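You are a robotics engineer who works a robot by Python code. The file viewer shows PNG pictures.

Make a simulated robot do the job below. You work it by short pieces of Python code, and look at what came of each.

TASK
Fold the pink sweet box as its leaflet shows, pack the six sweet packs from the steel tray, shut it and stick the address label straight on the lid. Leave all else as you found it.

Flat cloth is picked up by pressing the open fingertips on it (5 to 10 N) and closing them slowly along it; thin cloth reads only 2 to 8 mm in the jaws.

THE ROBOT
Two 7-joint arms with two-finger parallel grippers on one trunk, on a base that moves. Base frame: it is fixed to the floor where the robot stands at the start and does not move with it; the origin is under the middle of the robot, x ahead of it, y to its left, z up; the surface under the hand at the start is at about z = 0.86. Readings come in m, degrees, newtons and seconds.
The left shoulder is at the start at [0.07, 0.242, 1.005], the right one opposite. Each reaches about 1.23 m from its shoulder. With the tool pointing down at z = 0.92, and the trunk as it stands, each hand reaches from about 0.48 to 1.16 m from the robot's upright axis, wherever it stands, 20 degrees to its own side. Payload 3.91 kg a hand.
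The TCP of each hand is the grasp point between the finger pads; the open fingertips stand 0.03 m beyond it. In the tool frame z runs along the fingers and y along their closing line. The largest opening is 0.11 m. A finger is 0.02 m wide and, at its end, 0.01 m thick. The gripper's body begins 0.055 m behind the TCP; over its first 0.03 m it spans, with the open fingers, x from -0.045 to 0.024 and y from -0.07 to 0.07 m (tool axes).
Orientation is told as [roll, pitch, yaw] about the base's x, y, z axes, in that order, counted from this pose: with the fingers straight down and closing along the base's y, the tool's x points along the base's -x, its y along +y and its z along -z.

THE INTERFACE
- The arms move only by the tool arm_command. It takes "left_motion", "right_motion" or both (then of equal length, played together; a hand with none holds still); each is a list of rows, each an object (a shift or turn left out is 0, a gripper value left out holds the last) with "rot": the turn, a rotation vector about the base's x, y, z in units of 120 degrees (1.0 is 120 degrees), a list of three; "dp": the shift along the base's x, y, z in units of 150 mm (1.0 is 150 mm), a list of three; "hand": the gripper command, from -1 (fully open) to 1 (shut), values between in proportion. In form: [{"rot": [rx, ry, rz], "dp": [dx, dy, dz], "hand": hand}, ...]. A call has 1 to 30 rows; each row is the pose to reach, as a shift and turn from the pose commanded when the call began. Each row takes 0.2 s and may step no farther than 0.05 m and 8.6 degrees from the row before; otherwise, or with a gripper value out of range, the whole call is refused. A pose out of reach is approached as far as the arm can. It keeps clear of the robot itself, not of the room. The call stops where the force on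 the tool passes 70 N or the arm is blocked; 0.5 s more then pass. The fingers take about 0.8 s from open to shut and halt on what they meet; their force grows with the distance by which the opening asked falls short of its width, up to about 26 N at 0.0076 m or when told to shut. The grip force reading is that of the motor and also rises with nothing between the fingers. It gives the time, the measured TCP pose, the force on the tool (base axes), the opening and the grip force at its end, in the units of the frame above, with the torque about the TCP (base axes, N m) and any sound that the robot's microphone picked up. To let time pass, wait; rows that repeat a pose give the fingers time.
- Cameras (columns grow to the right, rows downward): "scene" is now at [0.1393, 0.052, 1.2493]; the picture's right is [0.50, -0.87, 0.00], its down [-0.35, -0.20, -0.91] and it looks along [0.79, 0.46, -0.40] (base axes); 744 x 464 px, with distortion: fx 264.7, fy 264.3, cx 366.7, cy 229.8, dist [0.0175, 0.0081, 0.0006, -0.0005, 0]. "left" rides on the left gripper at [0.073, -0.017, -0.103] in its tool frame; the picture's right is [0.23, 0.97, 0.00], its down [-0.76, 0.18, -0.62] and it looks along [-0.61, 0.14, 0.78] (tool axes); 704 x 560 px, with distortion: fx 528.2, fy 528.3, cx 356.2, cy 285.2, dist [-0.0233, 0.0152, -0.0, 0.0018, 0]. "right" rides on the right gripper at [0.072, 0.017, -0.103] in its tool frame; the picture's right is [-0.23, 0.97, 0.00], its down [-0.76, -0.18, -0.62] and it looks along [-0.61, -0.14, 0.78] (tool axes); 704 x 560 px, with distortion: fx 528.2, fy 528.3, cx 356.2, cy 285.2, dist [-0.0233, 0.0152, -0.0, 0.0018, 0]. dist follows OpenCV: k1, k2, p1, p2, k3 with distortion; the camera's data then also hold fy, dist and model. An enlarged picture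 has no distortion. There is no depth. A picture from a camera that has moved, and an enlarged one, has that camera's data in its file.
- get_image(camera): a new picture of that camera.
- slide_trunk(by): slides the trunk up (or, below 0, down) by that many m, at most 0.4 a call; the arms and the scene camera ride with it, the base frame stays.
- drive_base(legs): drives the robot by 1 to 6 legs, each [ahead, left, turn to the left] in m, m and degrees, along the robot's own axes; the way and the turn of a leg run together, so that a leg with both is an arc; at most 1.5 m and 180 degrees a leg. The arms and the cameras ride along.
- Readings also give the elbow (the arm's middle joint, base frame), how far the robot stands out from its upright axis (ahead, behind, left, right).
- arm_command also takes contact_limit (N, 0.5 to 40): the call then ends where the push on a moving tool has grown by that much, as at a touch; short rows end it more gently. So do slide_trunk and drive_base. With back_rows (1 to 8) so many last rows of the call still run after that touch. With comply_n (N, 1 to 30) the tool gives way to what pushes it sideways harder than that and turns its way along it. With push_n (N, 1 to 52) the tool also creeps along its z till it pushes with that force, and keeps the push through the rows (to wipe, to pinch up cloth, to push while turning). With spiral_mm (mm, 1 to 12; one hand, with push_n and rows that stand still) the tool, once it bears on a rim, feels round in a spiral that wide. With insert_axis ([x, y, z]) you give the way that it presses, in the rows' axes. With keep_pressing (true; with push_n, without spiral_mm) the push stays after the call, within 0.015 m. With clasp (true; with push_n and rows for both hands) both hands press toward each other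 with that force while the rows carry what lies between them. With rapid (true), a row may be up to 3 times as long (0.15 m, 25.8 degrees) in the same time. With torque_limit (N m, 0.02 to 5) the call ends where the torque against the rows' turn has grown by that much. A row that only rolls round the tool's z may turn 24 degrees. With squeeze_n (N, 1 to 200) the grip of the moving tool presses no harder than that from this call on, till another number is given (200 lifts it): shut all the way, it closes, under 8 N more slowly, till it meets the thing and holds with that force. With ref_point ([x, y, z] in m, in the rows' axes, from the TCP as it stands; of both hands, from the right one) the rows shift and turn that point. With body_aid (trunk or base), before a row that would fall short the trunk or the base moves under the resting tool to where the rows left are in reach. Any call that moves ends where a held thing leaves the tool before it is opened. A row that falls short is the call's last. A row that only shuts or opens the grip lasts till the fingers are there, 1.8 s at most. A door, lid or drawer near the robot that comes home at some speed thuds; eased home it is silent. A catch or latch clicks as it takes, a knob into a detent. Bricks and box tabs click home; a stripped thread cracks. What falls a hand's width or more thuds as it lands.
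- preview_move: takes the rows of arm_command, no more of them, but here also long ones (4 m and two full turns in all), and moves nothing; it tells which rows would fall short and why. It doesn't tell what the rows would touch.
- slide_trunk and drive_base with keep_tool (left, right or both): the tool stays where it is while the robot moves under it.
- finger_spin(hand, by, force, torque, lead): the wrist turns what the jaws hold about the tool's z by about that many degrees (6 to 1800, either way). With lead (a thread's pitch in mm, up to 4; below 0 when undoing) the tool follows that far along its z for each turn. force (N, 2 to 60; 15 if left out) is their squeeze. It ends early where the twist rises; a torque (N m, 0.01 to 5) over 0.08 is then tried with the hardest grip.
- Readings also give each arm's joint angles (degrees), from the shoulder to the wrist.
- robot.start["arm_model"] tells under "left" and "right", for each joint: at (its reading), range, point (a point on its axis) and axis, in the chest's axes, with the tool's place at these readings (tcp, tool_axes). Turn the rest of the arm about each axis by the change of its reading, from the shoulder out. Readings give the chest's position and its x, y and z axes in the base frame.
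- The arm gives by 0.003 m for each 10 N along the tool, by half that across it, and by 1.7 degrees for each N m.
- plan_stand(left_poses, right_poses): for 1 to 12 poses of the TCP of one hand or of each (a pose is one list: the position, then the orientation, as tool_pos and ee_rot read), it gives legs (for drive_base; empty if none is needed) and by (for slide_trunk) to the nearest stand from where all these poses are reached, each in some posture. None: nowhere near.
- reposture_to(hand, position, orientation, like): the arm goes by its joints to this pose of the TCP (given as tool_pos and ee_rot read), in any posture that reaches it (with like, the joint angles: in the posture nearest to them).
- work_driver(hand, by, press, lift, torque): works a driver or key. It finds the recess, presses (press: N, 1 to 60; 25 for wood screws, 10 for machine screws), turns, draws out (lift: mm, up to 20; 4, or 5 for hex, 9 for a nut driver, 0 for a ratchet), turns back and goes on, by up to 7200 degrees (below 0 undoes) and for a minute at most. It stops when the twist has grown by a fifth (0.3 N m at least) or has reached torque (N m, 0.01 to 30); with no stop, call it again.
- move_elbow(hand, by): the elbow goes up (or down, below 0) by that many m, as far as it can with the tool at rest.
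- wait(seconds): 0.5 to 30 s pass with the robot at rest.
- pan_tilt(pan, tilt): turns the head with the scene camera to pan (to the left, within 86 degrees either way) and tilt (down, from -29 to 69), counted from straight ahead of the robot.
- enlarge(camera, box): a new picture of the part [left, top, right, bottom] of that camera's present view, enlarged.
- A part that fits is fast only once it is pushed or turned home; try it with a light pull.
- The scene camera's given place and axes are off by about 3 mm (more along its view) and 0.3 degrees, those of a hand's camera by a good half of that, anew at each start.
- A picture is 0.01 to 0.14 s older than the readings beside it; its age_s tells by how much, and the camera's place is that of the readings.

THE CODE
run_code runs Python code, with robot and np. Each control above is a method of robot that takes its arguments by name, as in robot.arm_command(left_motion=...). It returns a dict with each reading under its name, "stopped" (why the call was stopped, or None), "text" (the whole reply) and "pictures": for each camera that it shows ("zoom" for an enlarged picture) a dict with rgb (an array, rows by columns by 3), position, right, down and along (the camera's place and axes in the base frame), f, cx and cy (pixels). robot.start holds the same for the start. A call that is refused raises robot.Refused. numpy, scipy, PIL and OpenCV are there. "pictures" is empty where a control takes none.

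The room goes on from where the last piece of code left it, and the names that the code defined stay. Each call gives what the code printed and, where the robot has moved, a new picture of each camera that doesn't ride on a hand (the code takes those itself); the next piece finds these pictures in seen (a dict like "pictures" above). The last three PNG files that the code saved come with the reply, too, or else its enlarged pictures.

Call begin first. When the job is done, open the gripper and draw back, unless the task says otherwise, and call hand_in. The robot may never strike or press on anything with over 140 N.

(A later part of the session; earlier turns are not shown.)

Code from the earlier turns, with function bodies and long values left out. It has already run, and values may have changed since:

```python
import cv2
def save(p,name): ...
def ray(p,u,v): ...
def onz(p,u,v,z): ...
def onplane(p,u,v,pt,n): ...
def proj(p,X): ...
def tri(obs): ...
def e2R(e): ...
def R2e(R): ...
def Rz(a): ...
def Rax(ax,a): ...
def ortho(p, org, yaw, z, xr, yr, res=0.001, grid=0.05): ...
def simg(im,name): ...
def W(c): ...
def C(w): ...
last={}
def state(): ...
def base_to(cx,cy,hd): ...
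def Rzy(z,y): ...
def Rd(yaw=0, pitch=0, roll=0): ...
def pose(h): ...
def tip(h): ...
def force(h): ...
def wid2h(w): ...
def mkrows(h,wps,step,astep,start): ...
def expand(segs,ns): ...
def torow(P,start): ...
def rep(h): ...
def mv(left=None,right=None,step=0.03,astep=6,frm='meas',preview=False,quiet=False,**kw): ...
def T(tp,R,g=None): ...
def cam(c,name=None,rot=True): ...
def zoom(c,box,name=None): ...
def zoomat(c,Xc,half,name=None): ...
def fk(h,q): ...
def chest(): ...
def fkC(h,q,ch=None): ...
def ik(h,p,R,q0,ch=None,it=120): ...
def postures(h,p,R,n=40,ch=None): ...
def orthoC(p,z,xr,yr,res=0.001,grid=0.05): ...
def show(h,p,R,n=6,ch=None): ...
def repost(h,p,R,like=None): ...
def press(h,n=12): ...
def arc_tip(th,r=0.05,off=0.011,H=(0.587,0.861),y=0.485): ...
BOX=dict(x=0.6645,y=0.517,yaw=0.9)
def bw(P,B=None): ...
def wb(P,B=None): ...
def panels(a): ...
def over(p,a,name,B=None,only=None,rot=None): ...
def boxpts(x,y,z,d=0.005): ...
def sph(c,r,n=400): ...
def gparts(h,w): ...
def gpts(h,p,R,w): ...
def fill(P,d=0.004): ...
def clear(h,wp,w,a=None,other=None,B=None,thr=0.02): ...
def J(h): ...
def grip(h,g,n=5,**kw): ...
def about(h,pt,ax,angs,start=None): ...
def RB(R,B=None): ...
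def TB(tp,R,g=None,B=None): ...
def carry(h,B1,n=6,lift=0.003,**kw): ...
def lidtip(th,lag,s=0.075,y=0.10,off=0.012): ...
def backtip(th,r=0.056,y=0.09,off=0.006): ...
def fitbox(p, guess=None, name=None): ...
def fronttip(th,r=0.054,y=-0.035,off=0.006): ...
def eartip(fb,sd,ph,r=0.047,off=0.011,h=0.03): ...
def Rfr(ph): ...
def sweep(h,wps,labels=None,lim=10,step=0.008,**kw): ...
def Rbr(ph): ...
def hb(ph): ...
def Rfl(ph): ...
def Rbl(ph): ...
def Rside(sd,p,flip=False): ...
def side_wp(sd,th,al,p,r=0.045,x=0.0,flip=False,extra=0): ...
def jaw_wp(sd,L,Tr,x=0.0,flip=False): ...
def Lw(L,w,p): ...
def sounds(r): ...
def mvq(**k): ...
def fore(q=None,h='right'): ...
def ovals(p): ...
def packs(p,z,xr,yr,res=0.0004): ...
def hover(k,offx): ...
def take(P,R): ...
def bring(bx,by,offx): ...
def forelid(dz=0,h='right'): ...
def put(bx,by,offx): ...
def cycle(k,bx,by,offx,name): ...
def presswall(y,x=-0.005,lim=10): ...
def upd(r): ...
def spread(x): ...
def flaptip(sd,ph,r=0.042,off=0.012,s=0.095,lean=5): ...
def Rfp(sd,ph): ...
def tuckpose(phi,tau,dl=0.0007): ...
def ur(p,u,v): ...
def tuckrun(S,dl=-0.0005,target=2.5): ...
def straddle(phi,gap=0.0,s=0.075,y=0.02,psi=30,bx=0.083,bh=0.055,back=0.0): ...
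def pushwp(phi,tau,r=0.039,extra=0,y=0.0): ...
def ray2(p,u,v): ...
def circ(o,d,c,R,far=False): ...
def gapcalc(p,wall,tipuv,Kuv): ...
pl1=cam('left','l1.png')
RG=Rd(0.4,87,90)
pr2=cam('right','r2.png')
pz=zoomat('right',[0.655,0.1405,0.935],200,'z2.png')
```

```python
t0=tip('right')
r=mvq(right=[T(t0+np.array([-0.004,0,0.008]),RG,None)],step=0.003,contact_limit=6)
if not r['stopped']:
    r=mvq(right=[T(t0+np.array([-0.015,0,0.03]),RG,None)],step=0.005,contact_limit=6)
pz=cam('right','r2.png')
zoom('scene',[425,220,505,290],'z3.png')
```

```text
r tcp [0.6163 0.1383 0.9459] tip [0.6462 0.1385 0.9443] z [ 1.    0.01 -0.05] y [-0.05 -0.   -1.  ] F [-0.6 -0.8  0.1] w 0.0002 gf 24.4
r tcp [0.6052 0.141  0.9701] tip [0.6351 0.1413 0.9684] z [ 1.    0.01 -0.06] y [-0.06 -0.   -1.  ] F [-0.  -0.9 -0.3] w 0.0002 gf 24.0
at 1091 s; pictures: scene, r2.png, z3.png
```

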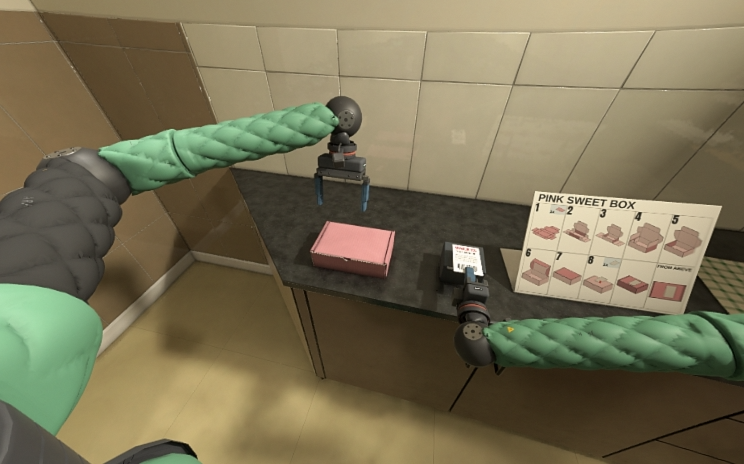

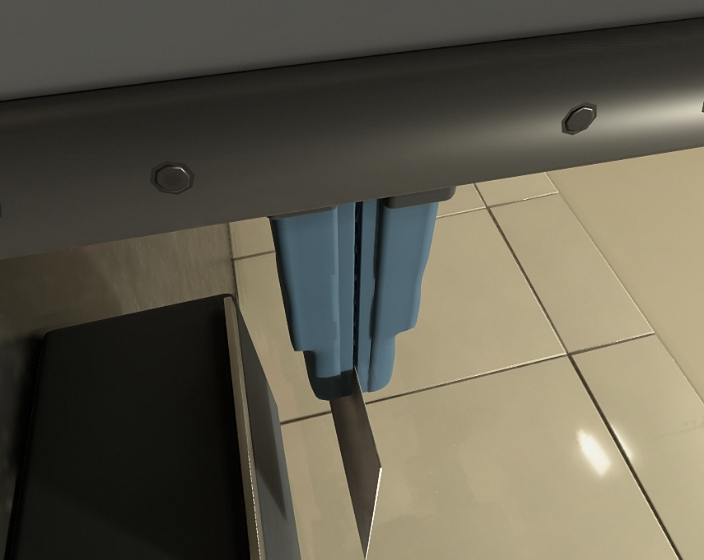

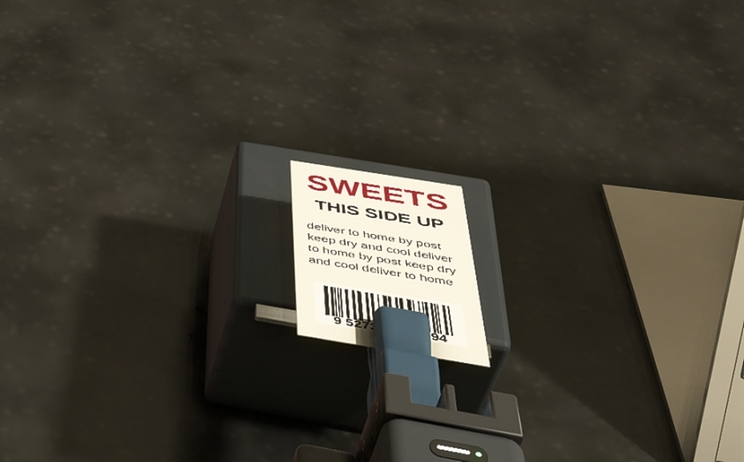

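```python
RP=Rd(1.0,84,90)
w=[T((0.635,0.16,0.99),RG,None),T((0.655,0.4676,0.99),RP,None),T((0.665,0.4676,0.975),RP,None)]
mv(right=w,preview=True)
r=mvq(right=w,step=0.02)
print(last['right_joint angles'],C(last['right_elbow']).round(2),fore())
pl2=cam('left','l2.png'); pr3=cam('right','r3.png')
```

```text
every row is in reach
r tcp [0.6362 0.4648 0.9788] tip [0.666  0.4652 0.9758] z [ 0.99  0.01 -0.1 ] y [-0.1  -0.   -0.99] F [ 0.1  0.1 -0.5] w 0.0002 gf 25.0
[70.7, 9.0, -106.7, 108.2, -16.6, -102.7, 13.4] [ 0.53 -0.02  1.12] 0.2853422590633766
at 1096 s; pictures: scene, l2.png, r3.png
```

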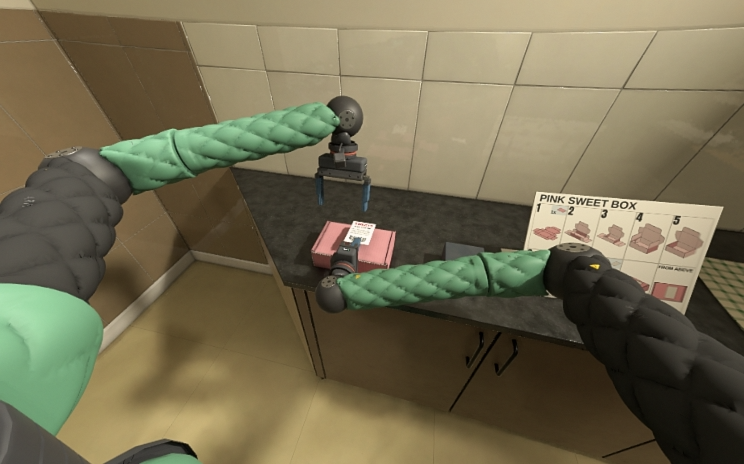

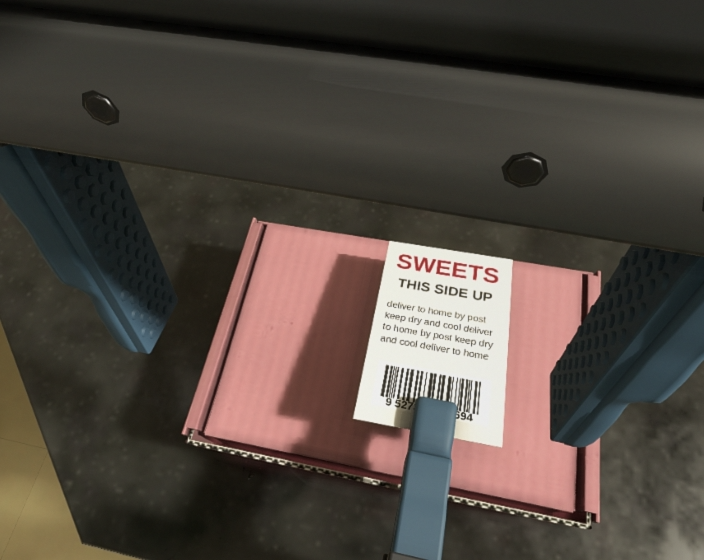

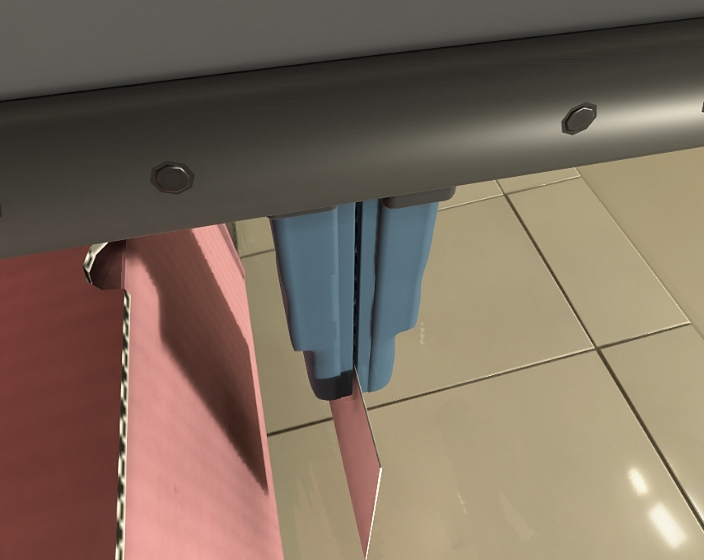

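```python
pz=zoomat('left',[0.705,0.467,0.97],170,'z2.png')
def labcorners(p,thr=None):
    im=p['rgb'].astype(int)
    m=((im[...,1]>0.88*im[...,0])&(im[...,0]>130)&(im[...,2]<im[...,0]+5)).astype(np.uint8)
    m=cv2.morphologyEx(m,cv2.MORPH_OPEN,np.ones((3,3),np.uint8))
    cs,_=cv2.findContours(m,cv2.RETR_EXTERNAL,cv2.CHAIN_APPROX_NONE)
    c=max(cs,key=cv2.contourArea); h=cv2.convexHull(c)
    for e in np.arange(2,30,1.0):
        a=cv2.approxPolyDP(h,e,True)
        if len(a)==4: break
    a=a[:,0].astype(float); pts=c[:,0].astype(float); Ls=[]
    for i in range(4):
        A,B=a[i],a[(i+1)%4]; d=(B-A)/np.linalg.norm(B-A); n=np.array([-d[1],d[0]])
        s=(pts-A)@d; e=(pts-A)@n; sel=(abs(e)<2.5)&(s>4)&(s<np.linalg.norm(B-A)-4)
        vx,vy,x0,y0=cv2.fitLine(pts[sel].astype(np.float32),cv2.DIST_HUBER,0,0.01,0.01).ravel()
        Ls.append(np.cross([x0,y0,1],[x0+vx*100,y0+vy*100,1]))
    out=[]
    for i in range(4):
        x=np.cross(Ls[i-1],Ls[i]); out.append(x[:2]/x[2])
    return np.array(out)
def onpl(p,uv,P0,n):
    o,rr=ray(p,*uv); o=C(o); rr=C(rr); return o+rr*((P0-o)@n)/(rr@n)
def labpose(P):
    c=P.mean(0); far=P[P[:,0]>c[0]]; near=P[P[:,0]<c[0]]; lf=P[P[:,1]>c[1]]; rt=P[P[:,1]<c[1]]
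    d=far.mean(0)-near.mean(0); e=lf.mean(0)-rt.mean(0)
    return c,np.degrees(np.arctan2(d[1],d[0])),np.degrees(np.arctan2(-e[0],e[1])),np.linalg.norm(d),np.linalg.norm(e)
uv=labcorners(pz); print(uv)
p,R=pose('right')
P=np.array([onpl(pz,u,p,R[:,1]) for u in uv]); print(P.round(4)); print(labpose(P))
LT=(P-tip('right'))@R; print(LT.round(4))
```

```text
[[235.5498  52.1114]
 [542.2163 112.4892]
 [467.6249 476.9299]
 [214.3853 438.3025]]
[[0.6493 0.4307 0.9775]
 [0.6475 0.507  0.9776]
 [0.7617 0.5093 0.966 ]
 [0.7633 0.4331 0.9659]]
(array([0.7054, 0.47  , 0.9718]), np.float64(1.1836413832372517), np.float64(1.2228191292877966), np.float64(0.1147069830260991), np.float64(0.07630671805826483))
[[ 0.0343 -0.     -0.0173]
 [-0.042  -0.     -0.0181]
 [-0.043  -0.      0.0967]
 [ 0.0333 -0.      0.0973]]
at 1096 s; pictures: z2.png
```

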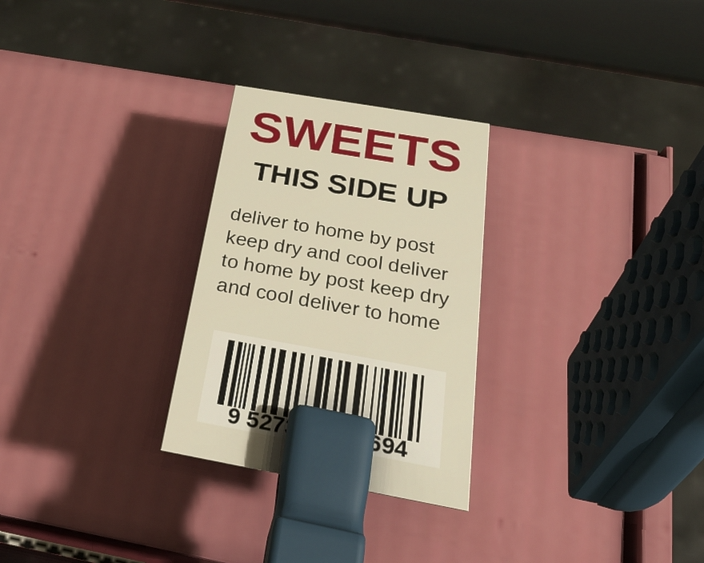

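```python
FE=np.array([-0.0048,0,0.097])
RP=Rd(0.6,80,90)
def Tfar(far,R=None,g=None):
    R=RP if R is None else R
    return T(np.array(far)-R@FE,R,g)
def farnow():
    p,R=pose('right'); return tip('right')+R@FE
r=mvq(right=[Tfar((0.7642,0.4696,0.950))],step=0.006)
r=mvq(right=[Tfar((0.7642,0.4696,0.937))],step=0.003,contact_limit=3)
print(farnow().round(4))
pr3=zoomat('right',[0.72,0.467,0.94],200,'r3.png')
pz=zoomat('left',[0.705,0.467,0.94],170,'z2.png')
uv=labcorners(pz); p,R=pose('right')
P=np.array([onpl(pz,u,p,R[:,1]) for u in uv]); print(P.round(4)); print(labpose(P))
```

```text
r tcp [0.6396 0.4667 0.9742] tip [0.6691 0.467  0.9689] z [ 0.98  0.01 -0.18] y [-0.18 -0.   -0.98] F [ 0.3 -0.3 -0.1] w 0.0002 gf 24.8
r tcp [0.6393 0.4604 0.957 ] tip [0.6688 0.4607 0.9517] z [ 0.98  0.01 -0.18] y [-0.18 -0.   -0.98] F [0.  1.4 0.3] w 0.0002 gf 24.5
[0.7642 0.4667 0.9345]
[[0.6526 0.4258 0.9547]
 [0.6508 0.502  0.9548]
 [0.7634 0.5044 0.9346]
 [0.7651 0.4282 0.9344]]
(array([0.7079, 0.4651, 0.9446]), np.float64(1.2204876874468635), np.float64(1.3041291376018511), np.float64(0.11437690244120703), np.float64(0.07623738408490022))
at 1098 s; pictures: scene, r3.png, z2.png
```

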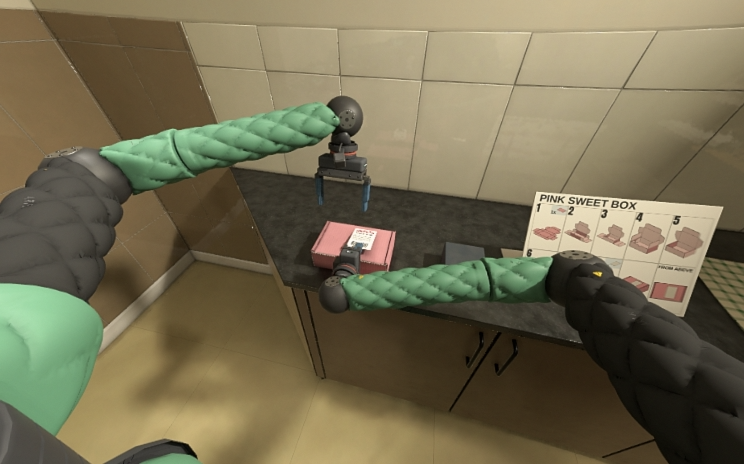

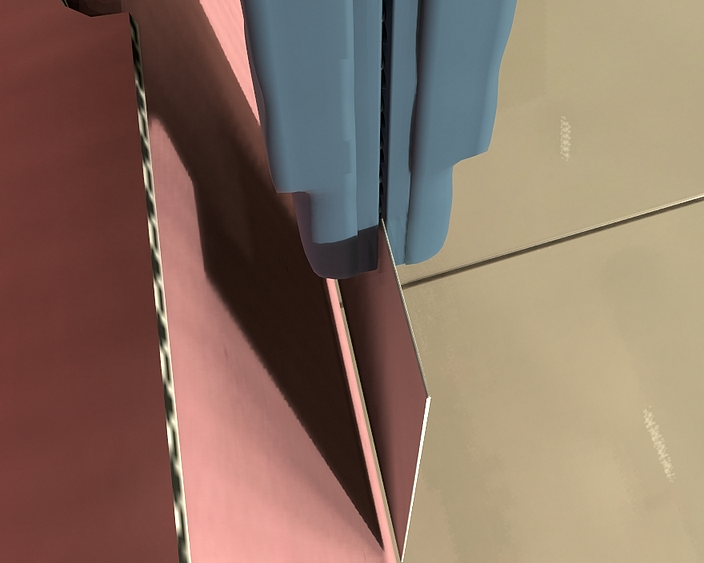

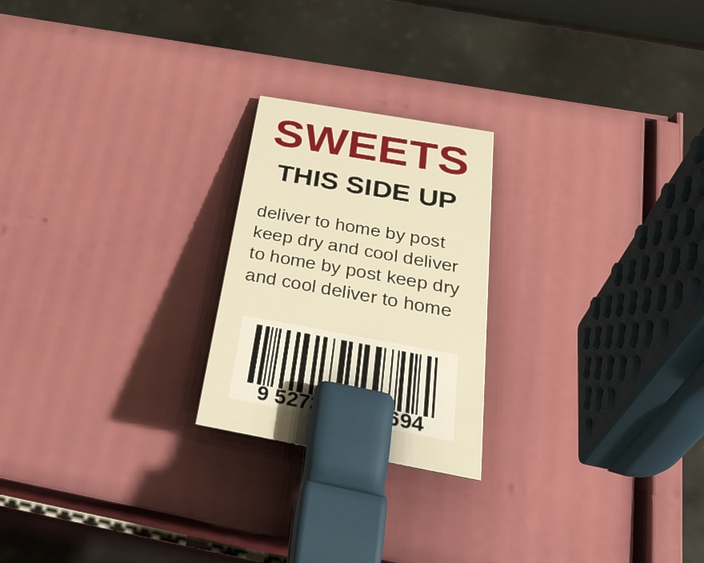

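```python
r=mvq(right=[Tfar((0.7642,0.4696,0.941))],step=0.002); print(farnow().round(4))
RL=Rd(1.0,0,0)
w=[T((0.72,0.48,1.08),RL,wid2h(0.05)),T((0.765,0.4696,1.02),RL,wid2h(0.03)),T((0.765,0.4696,0.965),RL,None)]
mv(left=w,preview=True)
r=mvq(left=w,step=0.015); print(last['left_joint angles'],C(last['left_elbow']).round(2))
rep('right'); print(farnow().round(4))
pl3=cam('left','l3.png')
```

```text
r tcp [0.6381 0.4641 0.9635] tip [0.6676 0.4644 0.9584] z [ 0.99  0.01 -0.17] y [-0.17 -0.   -0.99] F [-0.6  0.6 -0.1] w 0.0002 gf 24.5
[0.7632 0.4704 0.9421]
every row is in reach
l tcp [0.7669 0.4667 0.994 ] tip [0.7668 0.4667 0.964 ] z [-0.01 -0.   -1.  ] y [-0.02  1.    0.  ] F [-0.  -0.6  1. ] w 0.0297 gf 0.1
[75.1, 41.7, -81.9, 97.0, 78.4, -89.2, 55.3] [0.43 0.85 1.21]
r tcp [0.6381 0.4641 0.9634] tip [0.6676 0.4644 0.9583] z [ 0.99  0.01 -0.17] y [-0.17 -0.   -0.99] F [ 0.1  1.  -1.2] w 0.0002 gf 24.9
[0.7632 0.4704 0.942 ]
at 1104 s; pictures: scene, l3.png
```

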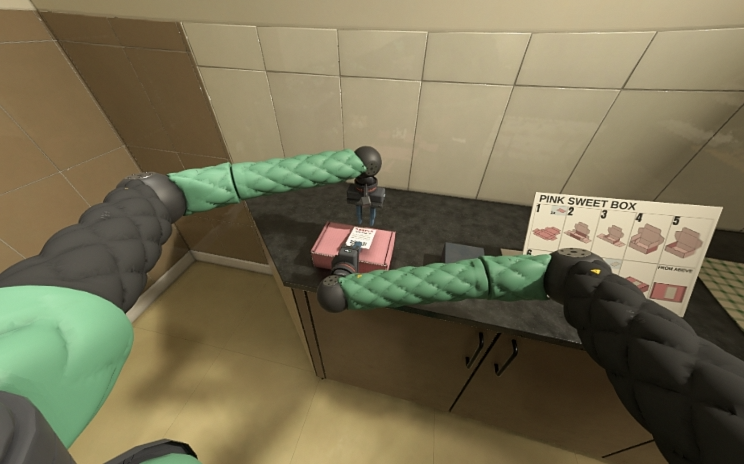

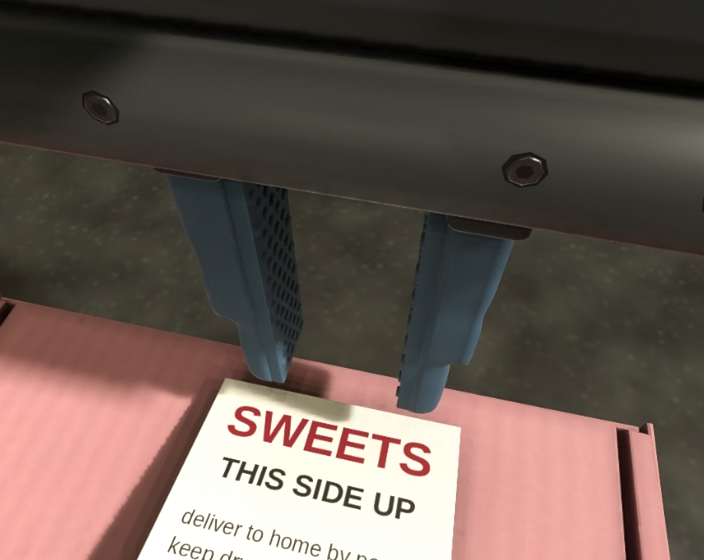

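```python
for z in (0.939,0.936,0.9345):
    r=mvq(right=[Tfar((0.7642,0.4696,z))],step=0.001,quiet=True); p,R=pose('right')
    print(farnow().round(4),np.degrees(np.arctan2(-R[0,0],-R[1,0])*-1).round(2),force('right').round(1))
pl3=cam('left','l3.png')
pr3=zoomat('right',[0.72,0.467,0.94],200,'r3.png')
simg(orthoC(pl3,0.932,(0.71,0.80),(0.35,0.58),0.0003,0.02),'o1.png')
```

```text
[0.7646 0.4702 0.939 ] 0.7 [ 0.7  1.1 -0.3]
[0.7641 0.4692 0.9349] 0.4 [-0.1  0.2 -0.1]
[0.7634 0.4698 0.9345] 0.4 [0.1 0.4 0.1]
at 1106 s; pictures: scene, l3.png, r3.png, o1.png
```

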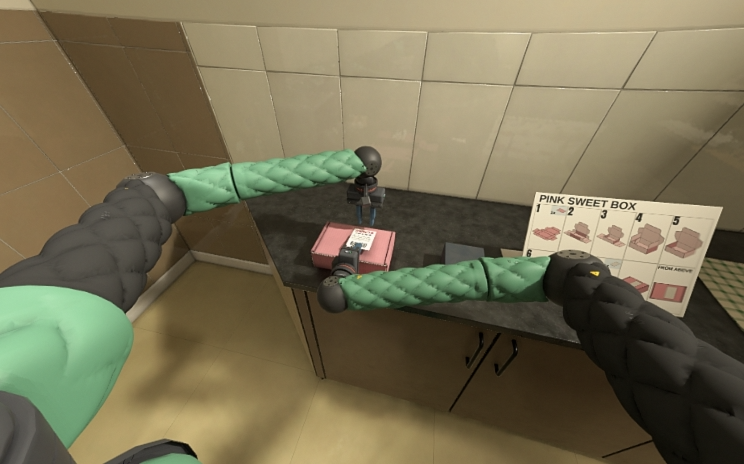

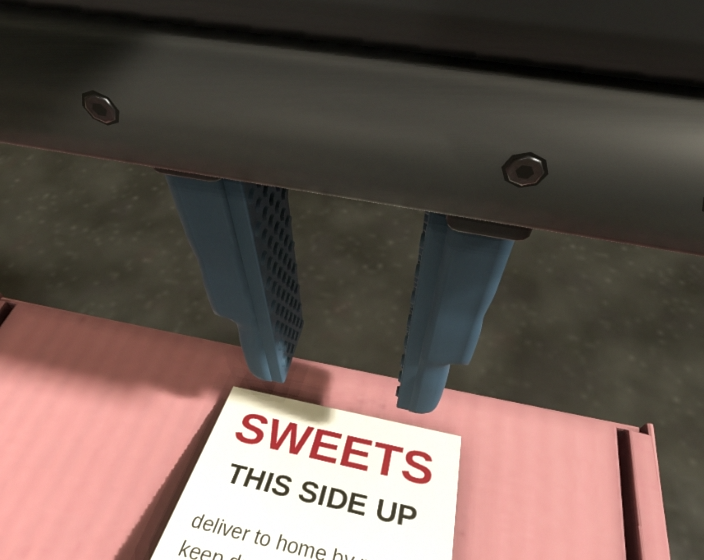

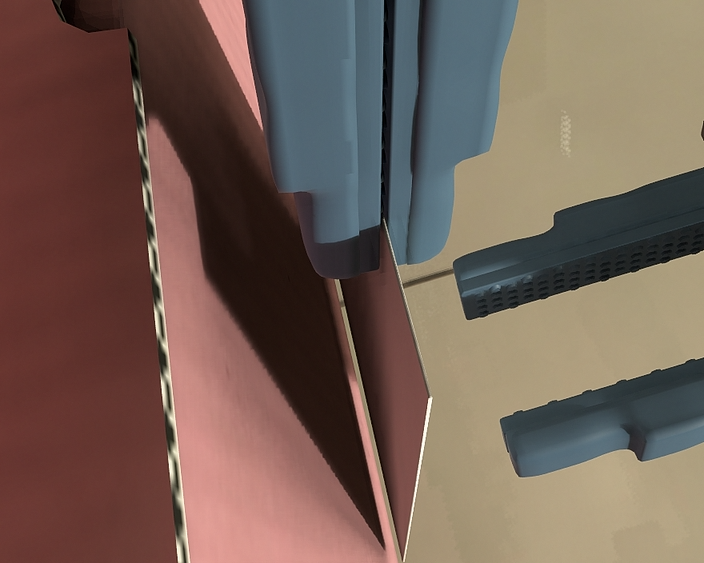

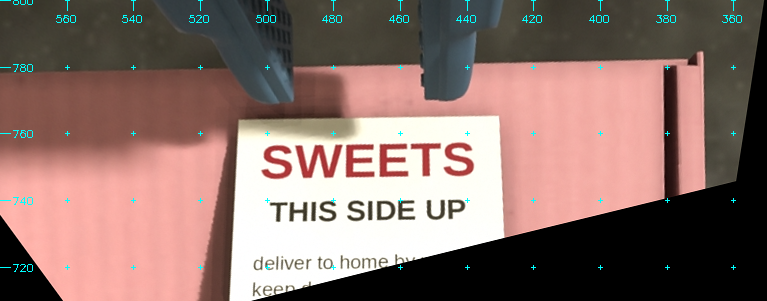

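```python
def crop(p,u,v,h=20,s=10):
    im=np.ascontiguousarray(p['rgb'][::-1,::-1])[v-h:v+h,u-h:u+h]
    return cv2.resize(im,None,fx=s,fy=s,interpolation=cv2.INTER_CUBIC)
simg(np.hstack([crop(pl1,588,275),crop(pl3,632,432)]),'c1.png')
for z in (0.927,0.929,0.931):
    print(z,C(onz(pl1,*ur(pl1,581.5,274.5),z)).round(4),C(onz(pl3,*ur(pl3,617,429),z)).round(4))
print(C(pl1['position']),C(pl3['position']))
# lid back edge from right camera
for uv in [(343,310),(398,555)]:
    o,rr=ray(pr3,*ur(pr3,*uv)); o=C(o); rr=C(rr); print((o+rr*(0.784-o[0])/rr[0]).round(4))
for uv in [(132,40),(183,555)]:
    o,rr=ray(pr3,*ur(pr3,*uv)); o=C(o); rr=C(rr); print((o+rr*(0.625-o[0])/rr[0]).round(4))
```

```text
0.927 [0.7848 0.3777 0.927 ] [0.7825 0.3787 0.927 ]
0.929 [0.7837 0.3784 0.929 ] [0.7815 0.3795 0.929 ]
0.931 [0.7826 0.379  0.931 ] [0.7805 0.3804 0.931 ]
[0.5992 0.4838 1.2576] [0.6938 0.4507 1.0981]
[0.784  0.4999 0.9323]
[0.784  0.4354 0.9321]
[0.625  0.4759 0.9308]
[0.625  0.4123 0.931 ]
at 1106 s; pictures: c1.png
```

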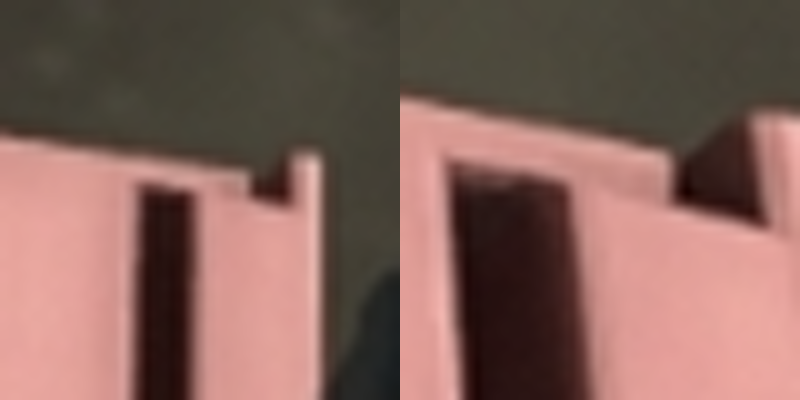

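```python
RP=Rd(0.5,80,90)
for z in (0.9342,0.9335):
    r=mvq(right=[Tfar((0.7625,0.4708,z))],step=0.001,quiet=True,contact_limit=3); p,R=pose('right')
    print(farnow().round(4),np.degrees(np.arctan2(-R[0,0],-R[1,0])*-1).round(2),force('right').round(1))
f=farnow()
if np.hypot(f[0]-0.7625,f[1]-0.4708)<0.002:
    r=mvq(right=[Tfar((0.7625,0.4708,0.9315))],step=0.001,quiet=True,contact_limit=3); p,R=pose('right')
    print(farnow().round(4),np.degrees(np.arctan2(-R[0,0],-R[1,0])*-1).round(2),force('right').round(1))
pl3=cam('left','l3.png')
pr3=zoomat('right',[0.72,0.467,0.94],200,'r3.png')
simg(orthoC(pl3,0.932,(0.71,0.80),(0.35,0.58),0.0003,0.02),'o1.png')
```

```text
[0.7631 0.4697 0.9354] 0.2 [-0.6  0.  -0.2]
[0.7633 0.4716 0.9317] 0.7 [ 0.3 -0.3 -0.7]
[0.7612 0.4706 0.9343] 0.7 [-0.  -0.1 -0.2]
at 1109 s; pictures: scene, l3.png, r3.png, o1.png
```

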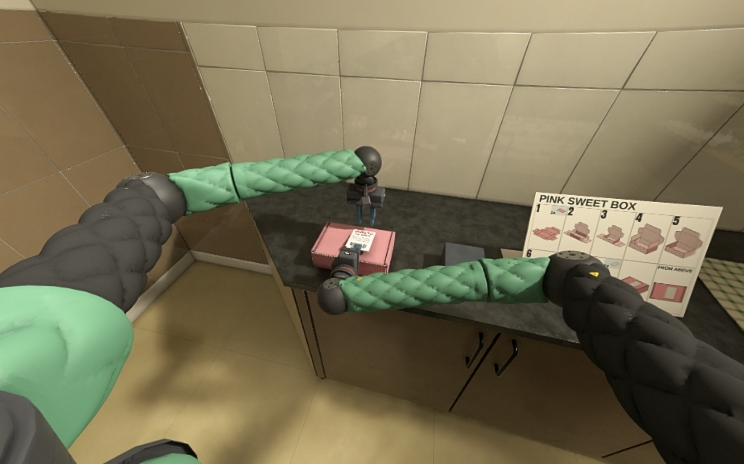

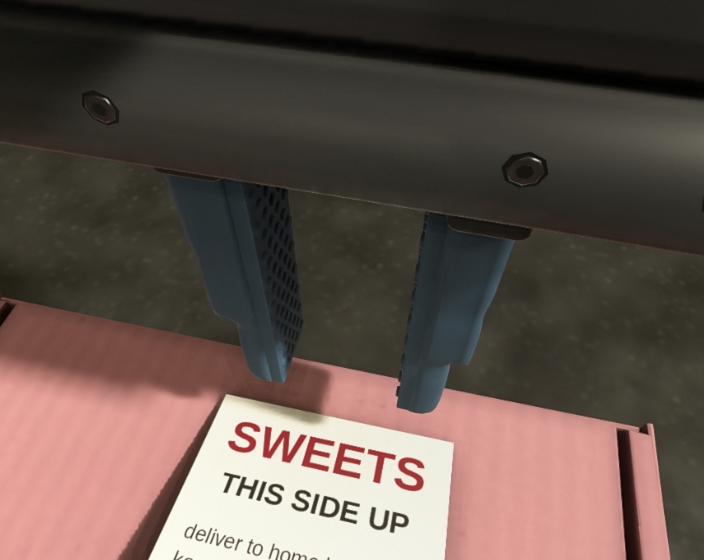

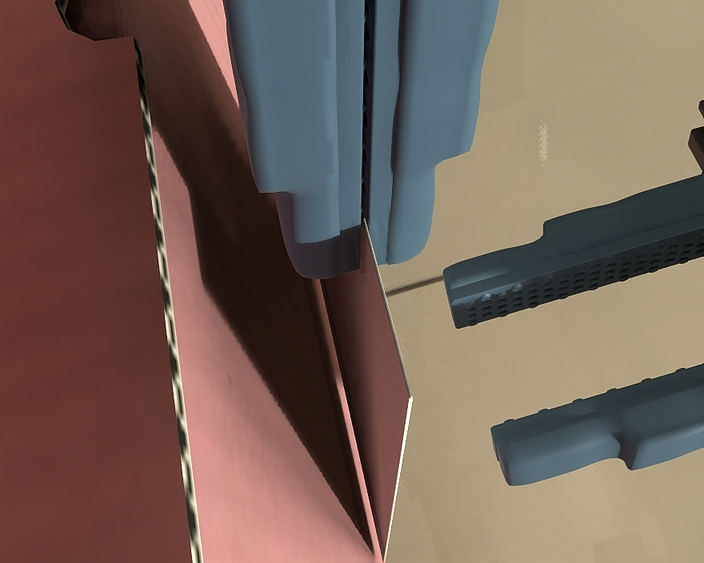

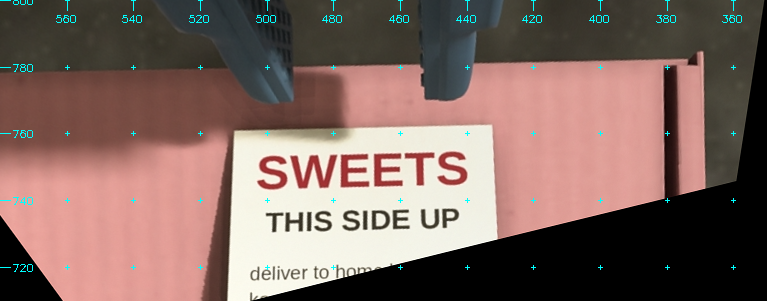

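```python
r=mvq(left=[T((0.760,0.4708,0.945),RL,None)],step=0.004)
r=upd(robot.arm_command(right_motion=[{'dp':[0,0,-0.001/0.15]},{'dp':[0,0,-0.002/0.15]},{'dp':[0,0,-0.002/0.15]}],contact_limit=3)); print(r['stopped'],farnow().round(4),force('right').round(1))
r=mvq(left=[T((0.760,0.4708,0.939),RL,None)],step=0.002,contact_limit=2.5)
if not r['stopped']:
    r=upd(robot.arm_command(left_motion=[{'dp':[0,0,-0.0005*(i+1)/0.15]} for i in range(18)],contact_limit=2.5)); print(r['stopped'])
r=upd(robot.wait(seconds=0.6)); rep('left'); rep('right'); print(farnow().round(4), last['left_mean force'],last['right_mean force'])
pl3=cam('left','l3.png')
pr3=zoomat('right',[0.72,0.467,0.94],200,'r3.png')
simg(orthoC(pl3,0.932,(0.71,0.80),(0.35,0.58),0.0003,0.02),'o1.png')
```

```text
l tcp [0.7575 0.4728 0.9747] tip [0.7576 0.4728 0.9447] z [ 0. -0. -1.] y [-0.02  1.   -0.  ] F [ 0.8  1.3 -0.5] w 0.0297 gf 0.1
None [0.7617 0.4719 0.9322] [ 0.2 -0.5 -0.4]
l tcp [0.761  0.4711 0.9683] tip [0.7611 0.471  0.9383] z [ 0. -0. -1.] y [-0.02  1.   -0.  ] F [-0.  -0.1  0.3] w 0.0297 gf 0.0
stopped in row 13 (left hand): the force on the tool changed by as much as was asked; the commanded pose now lies on the row's line, as far along as the tool got
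l tcp [0.7594 0.47   0.9647] tip [0.7595 0.47   0.9347] z [ 0.  0. -1.] y [-0.02  1.    0.  ] F [ 0.6  0.1 -0.3] w 0.0297 gf 0.0
r tcp [0.6366 0.4655 0.9541] tip [0.6661 0.4659 0.9489] z [ 0.99  0.01 -0.17] y [-0.17 -0.   -0.99] F [-0.5  0.1  0.2] w 0.0002 gf 24.8
[0.7616 0.4719 0.9323] [-0.01, 0.19, 0.46] [-0.09, 0.04, -0.11]
at 1116 s; pictures: scene, l3.png, r3.png, o1.png
```

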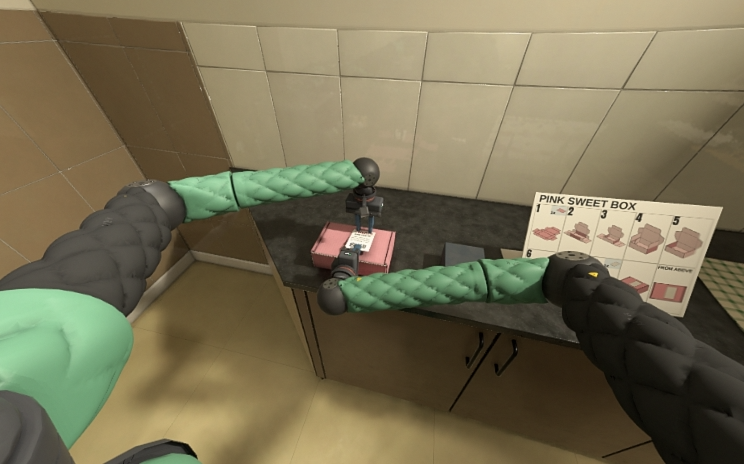

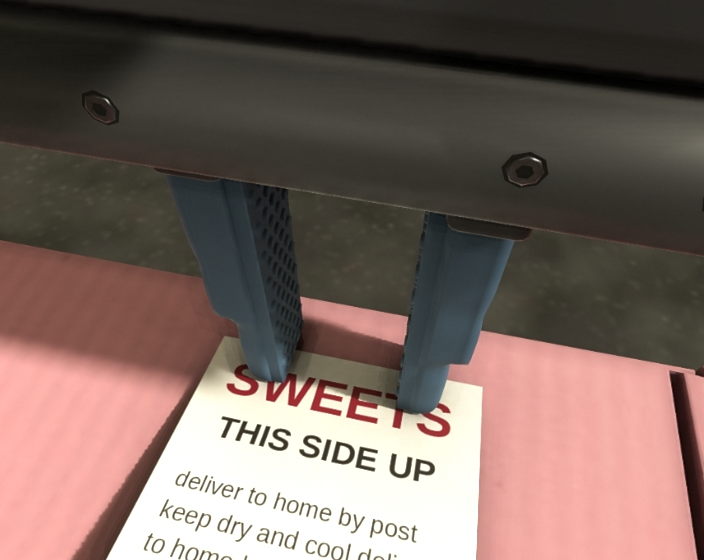

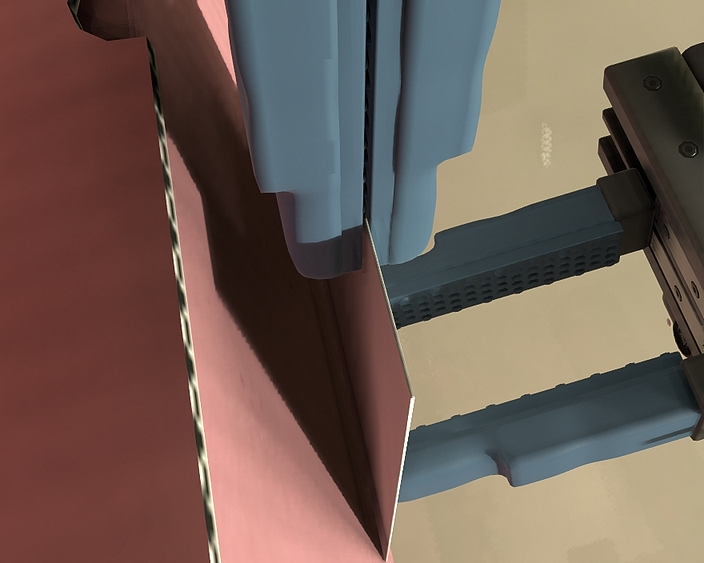

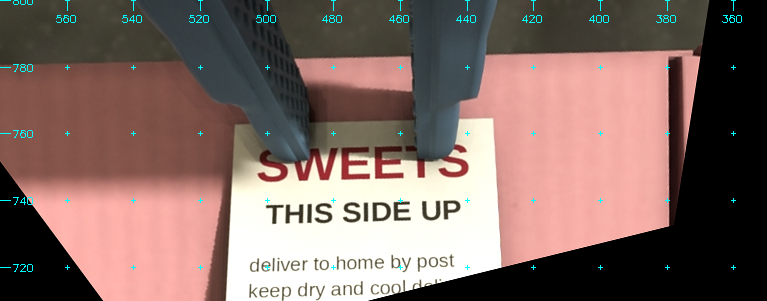

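```python
for k in range(4):
    r=upd(robot.arm_command(left_motion=[{'dp':[0,0,-0.0004/0.15]},{'dp':[0,0,-0.0008/0.15]},{'dp':[0,0,-0.0008/0.15]}]))
    r=upd(robot.wait(seconds=0.6)); print(tip('left').round(4),last['left_mean force'],last['right_mean force'],farnow().round(4))
    if last['left_mean force'][2]>2.5: break
pr3=zoomat('right',[0.72,0.467,0.94],200,'r3.png')
```

```text
[0.7599 0.4698 0.9344] [0.02, 0.28, 1.47] [0.25, -0.1, 0.1] [0.7616 0.4721 0.9319]
[0.7599 0.47   0.9343] [-0.05, -1.24, 3.63] [0.32, 0.44, -0.49] [0.7616 0.4721 0.9318]
at 1119 s; pictures: scene, r3.png
```

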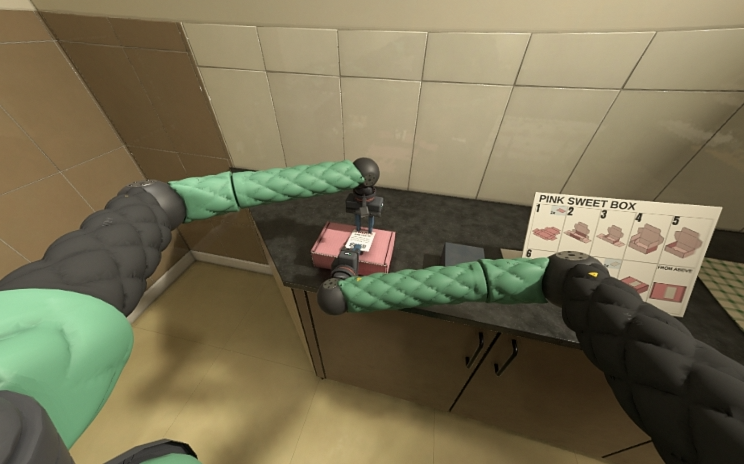

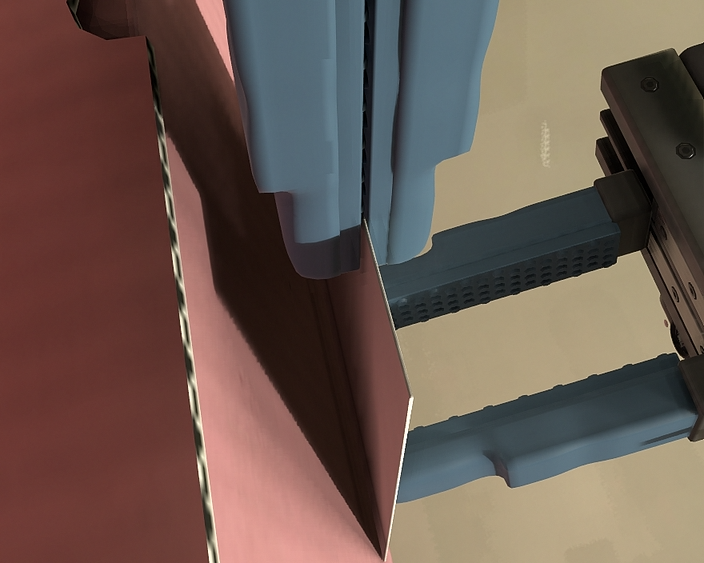

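```python
r=upd(robot.arm_command(right_motion=[{'hand':wid2h(w)} for w in (0.003,0.006,0.006,0.006,0.006)]))
r=upd(robot.wait(seconds=0.6)); rep('right'); print(tip('left').round(4),last['left_mean force'],last['right_mean force'])
pr3=zoomat('right',[0.72,0.467,0.94],200,'r3.png')
pl3=cam('left','l3.png')
```

```text
r tcp [0.637  0.4652 0.9545] tip [0.6665 0.4656 0.9492] z [ 0.98  0.01 -0.18] y [-0.18 -0.   -0.98] F [-0.1  0.4 -0.3] w 0.006 gf 0.1
[0.7603 0.4717 0.9336] [0.22, -0.39, 3.44] [0.07, 0.22, -0.38]
at 1121 s; pictures: scene, r3.png, l3.png
```

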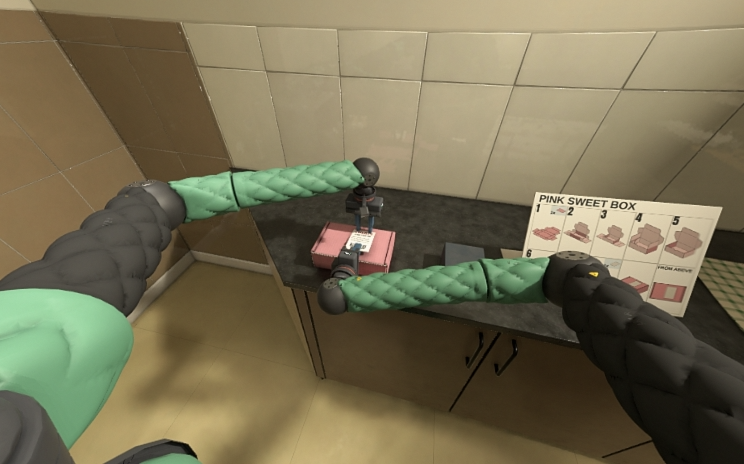

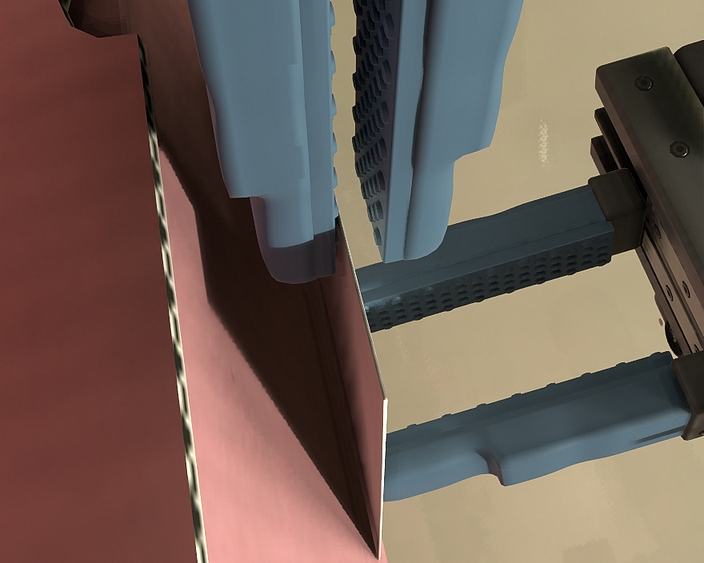

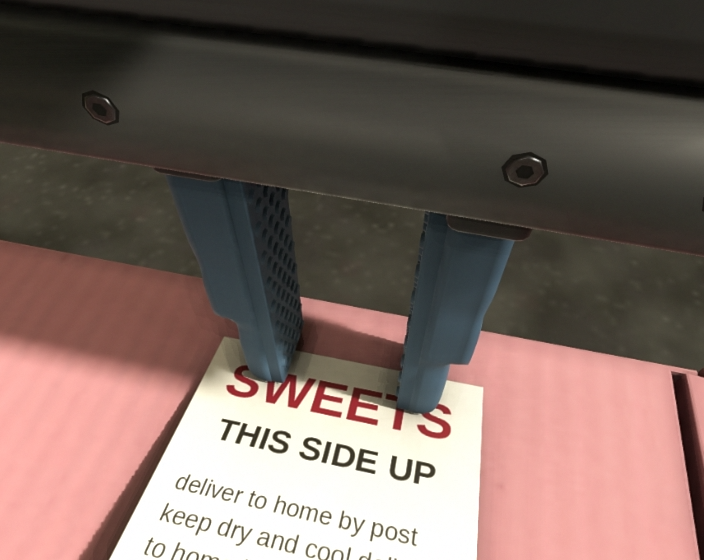

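```python
d=W(np.array([-1,0,0.06]))
r=upd(robot.arm_command(right_motion=[{'dp':list(d*0.002*(i+1)/0.15)} for i in range(14)],contact_limit=4)); print(r['stopped'])
r=upd(robot.wait(seconds=0.6)); rep('right'); print(tip('left').round(4),last['left_mean force'],last['right_mean force'])
pr3=zoomat('right',[0.70,0.467,0.94],200,'r3.png')
pl3=cam('left','l3.png')
zoom('scene',[305,205,405,285],'z3.png')
```

```text
None
r tcp [0.6104 0.4659 0.9551] tip [0.64   0.4663 0.9498] z [ 0.98  0.01 -0.18] y [-0.18 -0.   -0.98] F [-0.1  0.  -0.6] w 0.0059 gf 0.0
[0.7589 0.4704 0.9327] [0.47, -0.01, -0.23] [0.22, 0.08, -0.07]
at 1125 s; pictures: scene, r3.png, l3.png, z3.png
```

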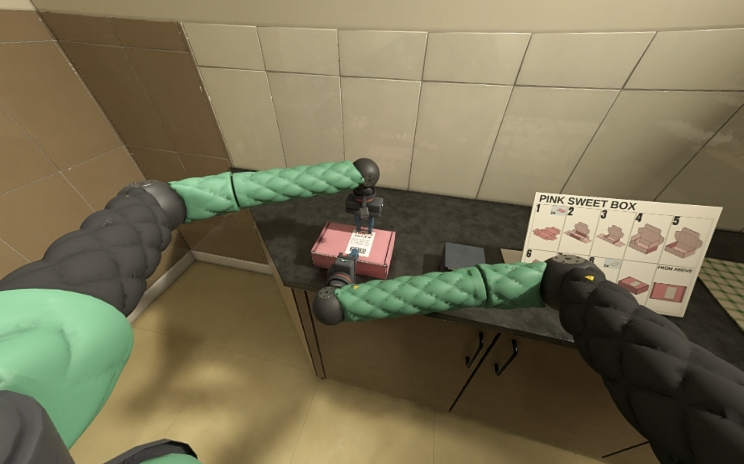

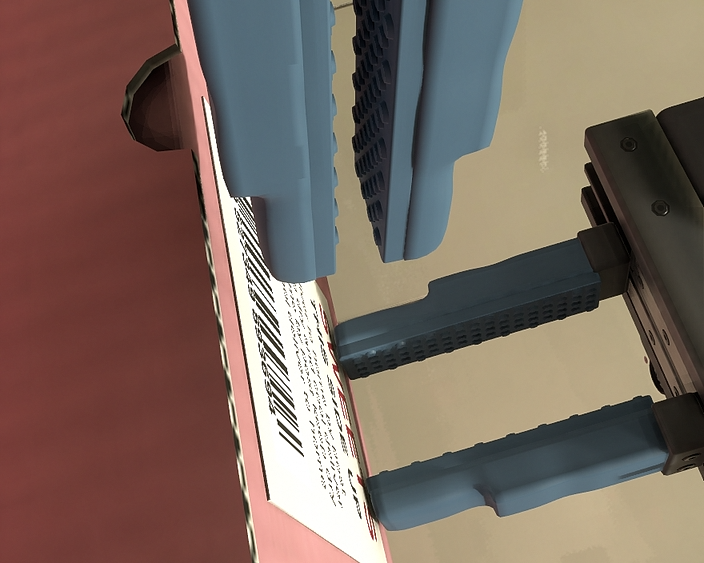

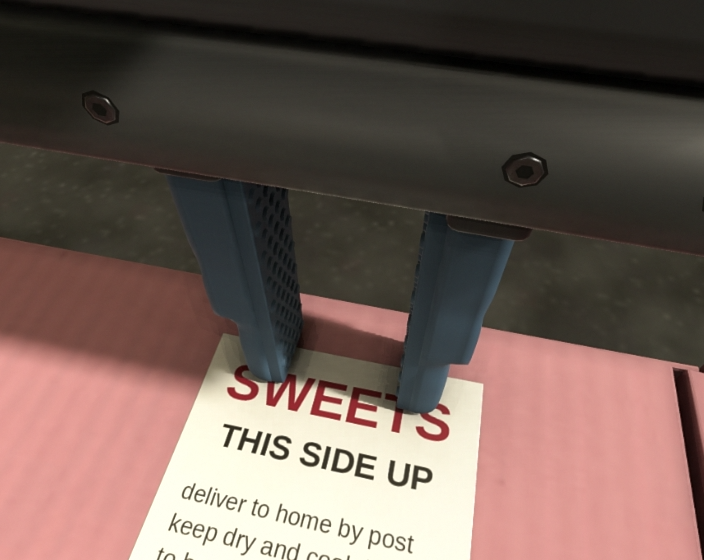

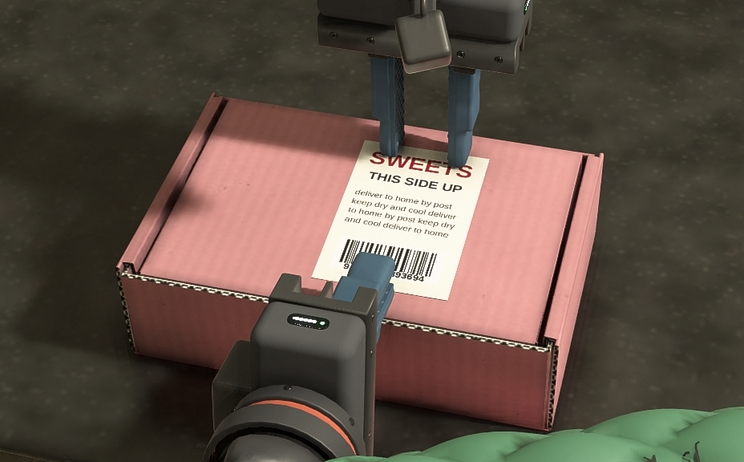

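```python
r=mvq(left=[T((0.759,0.4704,0.96),RL,None)],step=0.005)
r=mvq(right=[T((0.60,0.466,0.958),RP,None),T((0.585,0.36,0.965),RP,None)],step=0.015)
r=mvq(left=[T((0.72,0.48,1.06),Rd(0,-5,0),-1),(np.array([0.655,0.49,1.14]),Rd(0,-13,0),None)],step=0.02)
def measure(name='o1.png'):
    p=cam('left'); pz=zoomat('left',[0.705,0.487,0.931],235)
    simg(orthoC(pz,0.931,(0.60,0.81),(0.34,0.64),0.0004,0.02),name)
    uv=labcorners(pz)
    P=np.array([C(onz(pz,*u,0.9315)) for u in uv]); print(P.round(4)); print(labpose(P)); return p,pz
pm,pmz=measure()
```

```text
l tcp [0.7612 0.4709 0.9893] tip [0.7611 0.4707 0.9593] z [-0.   -0.01 -1.  ] y [-0.02  1.   -0.01] F [ 1.   0.3 -0.9] w 0.0297 gf 0.0
r tcp [0.5541 0.3582 0.9702] tip [0.5837 0.3584 0.9652] z [ 0.99  0.01 -0.17] y [-0.17 -0.   -0.99] F [0.1 0.1 0.8] w 0.0059 gf 0.0
l tcp [0.6544 0.4896 1.1401] tip [0.6476 0.4897 1.1109] z [-0.23  0.   -0.97] y [0. 1. 0.] F [0.1 0.2 0.1] w 0.1103 gf 0.1
[[0.6495 0.4298 0.9315]
 [0.6474 0.505  0.9315]
 [0.762  0.5085 0.9315]
 [0.7642 0.4325 0.9315]]
(array([0.7058, 0.469 , 0.9315]), np.float64(1.54551460873936), np.float64(1.6150287182643888), np.float64(0.11471216713923388), np.float64(0.07558613364178439))
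at 1132 s; pictures: scene, o1.png
```

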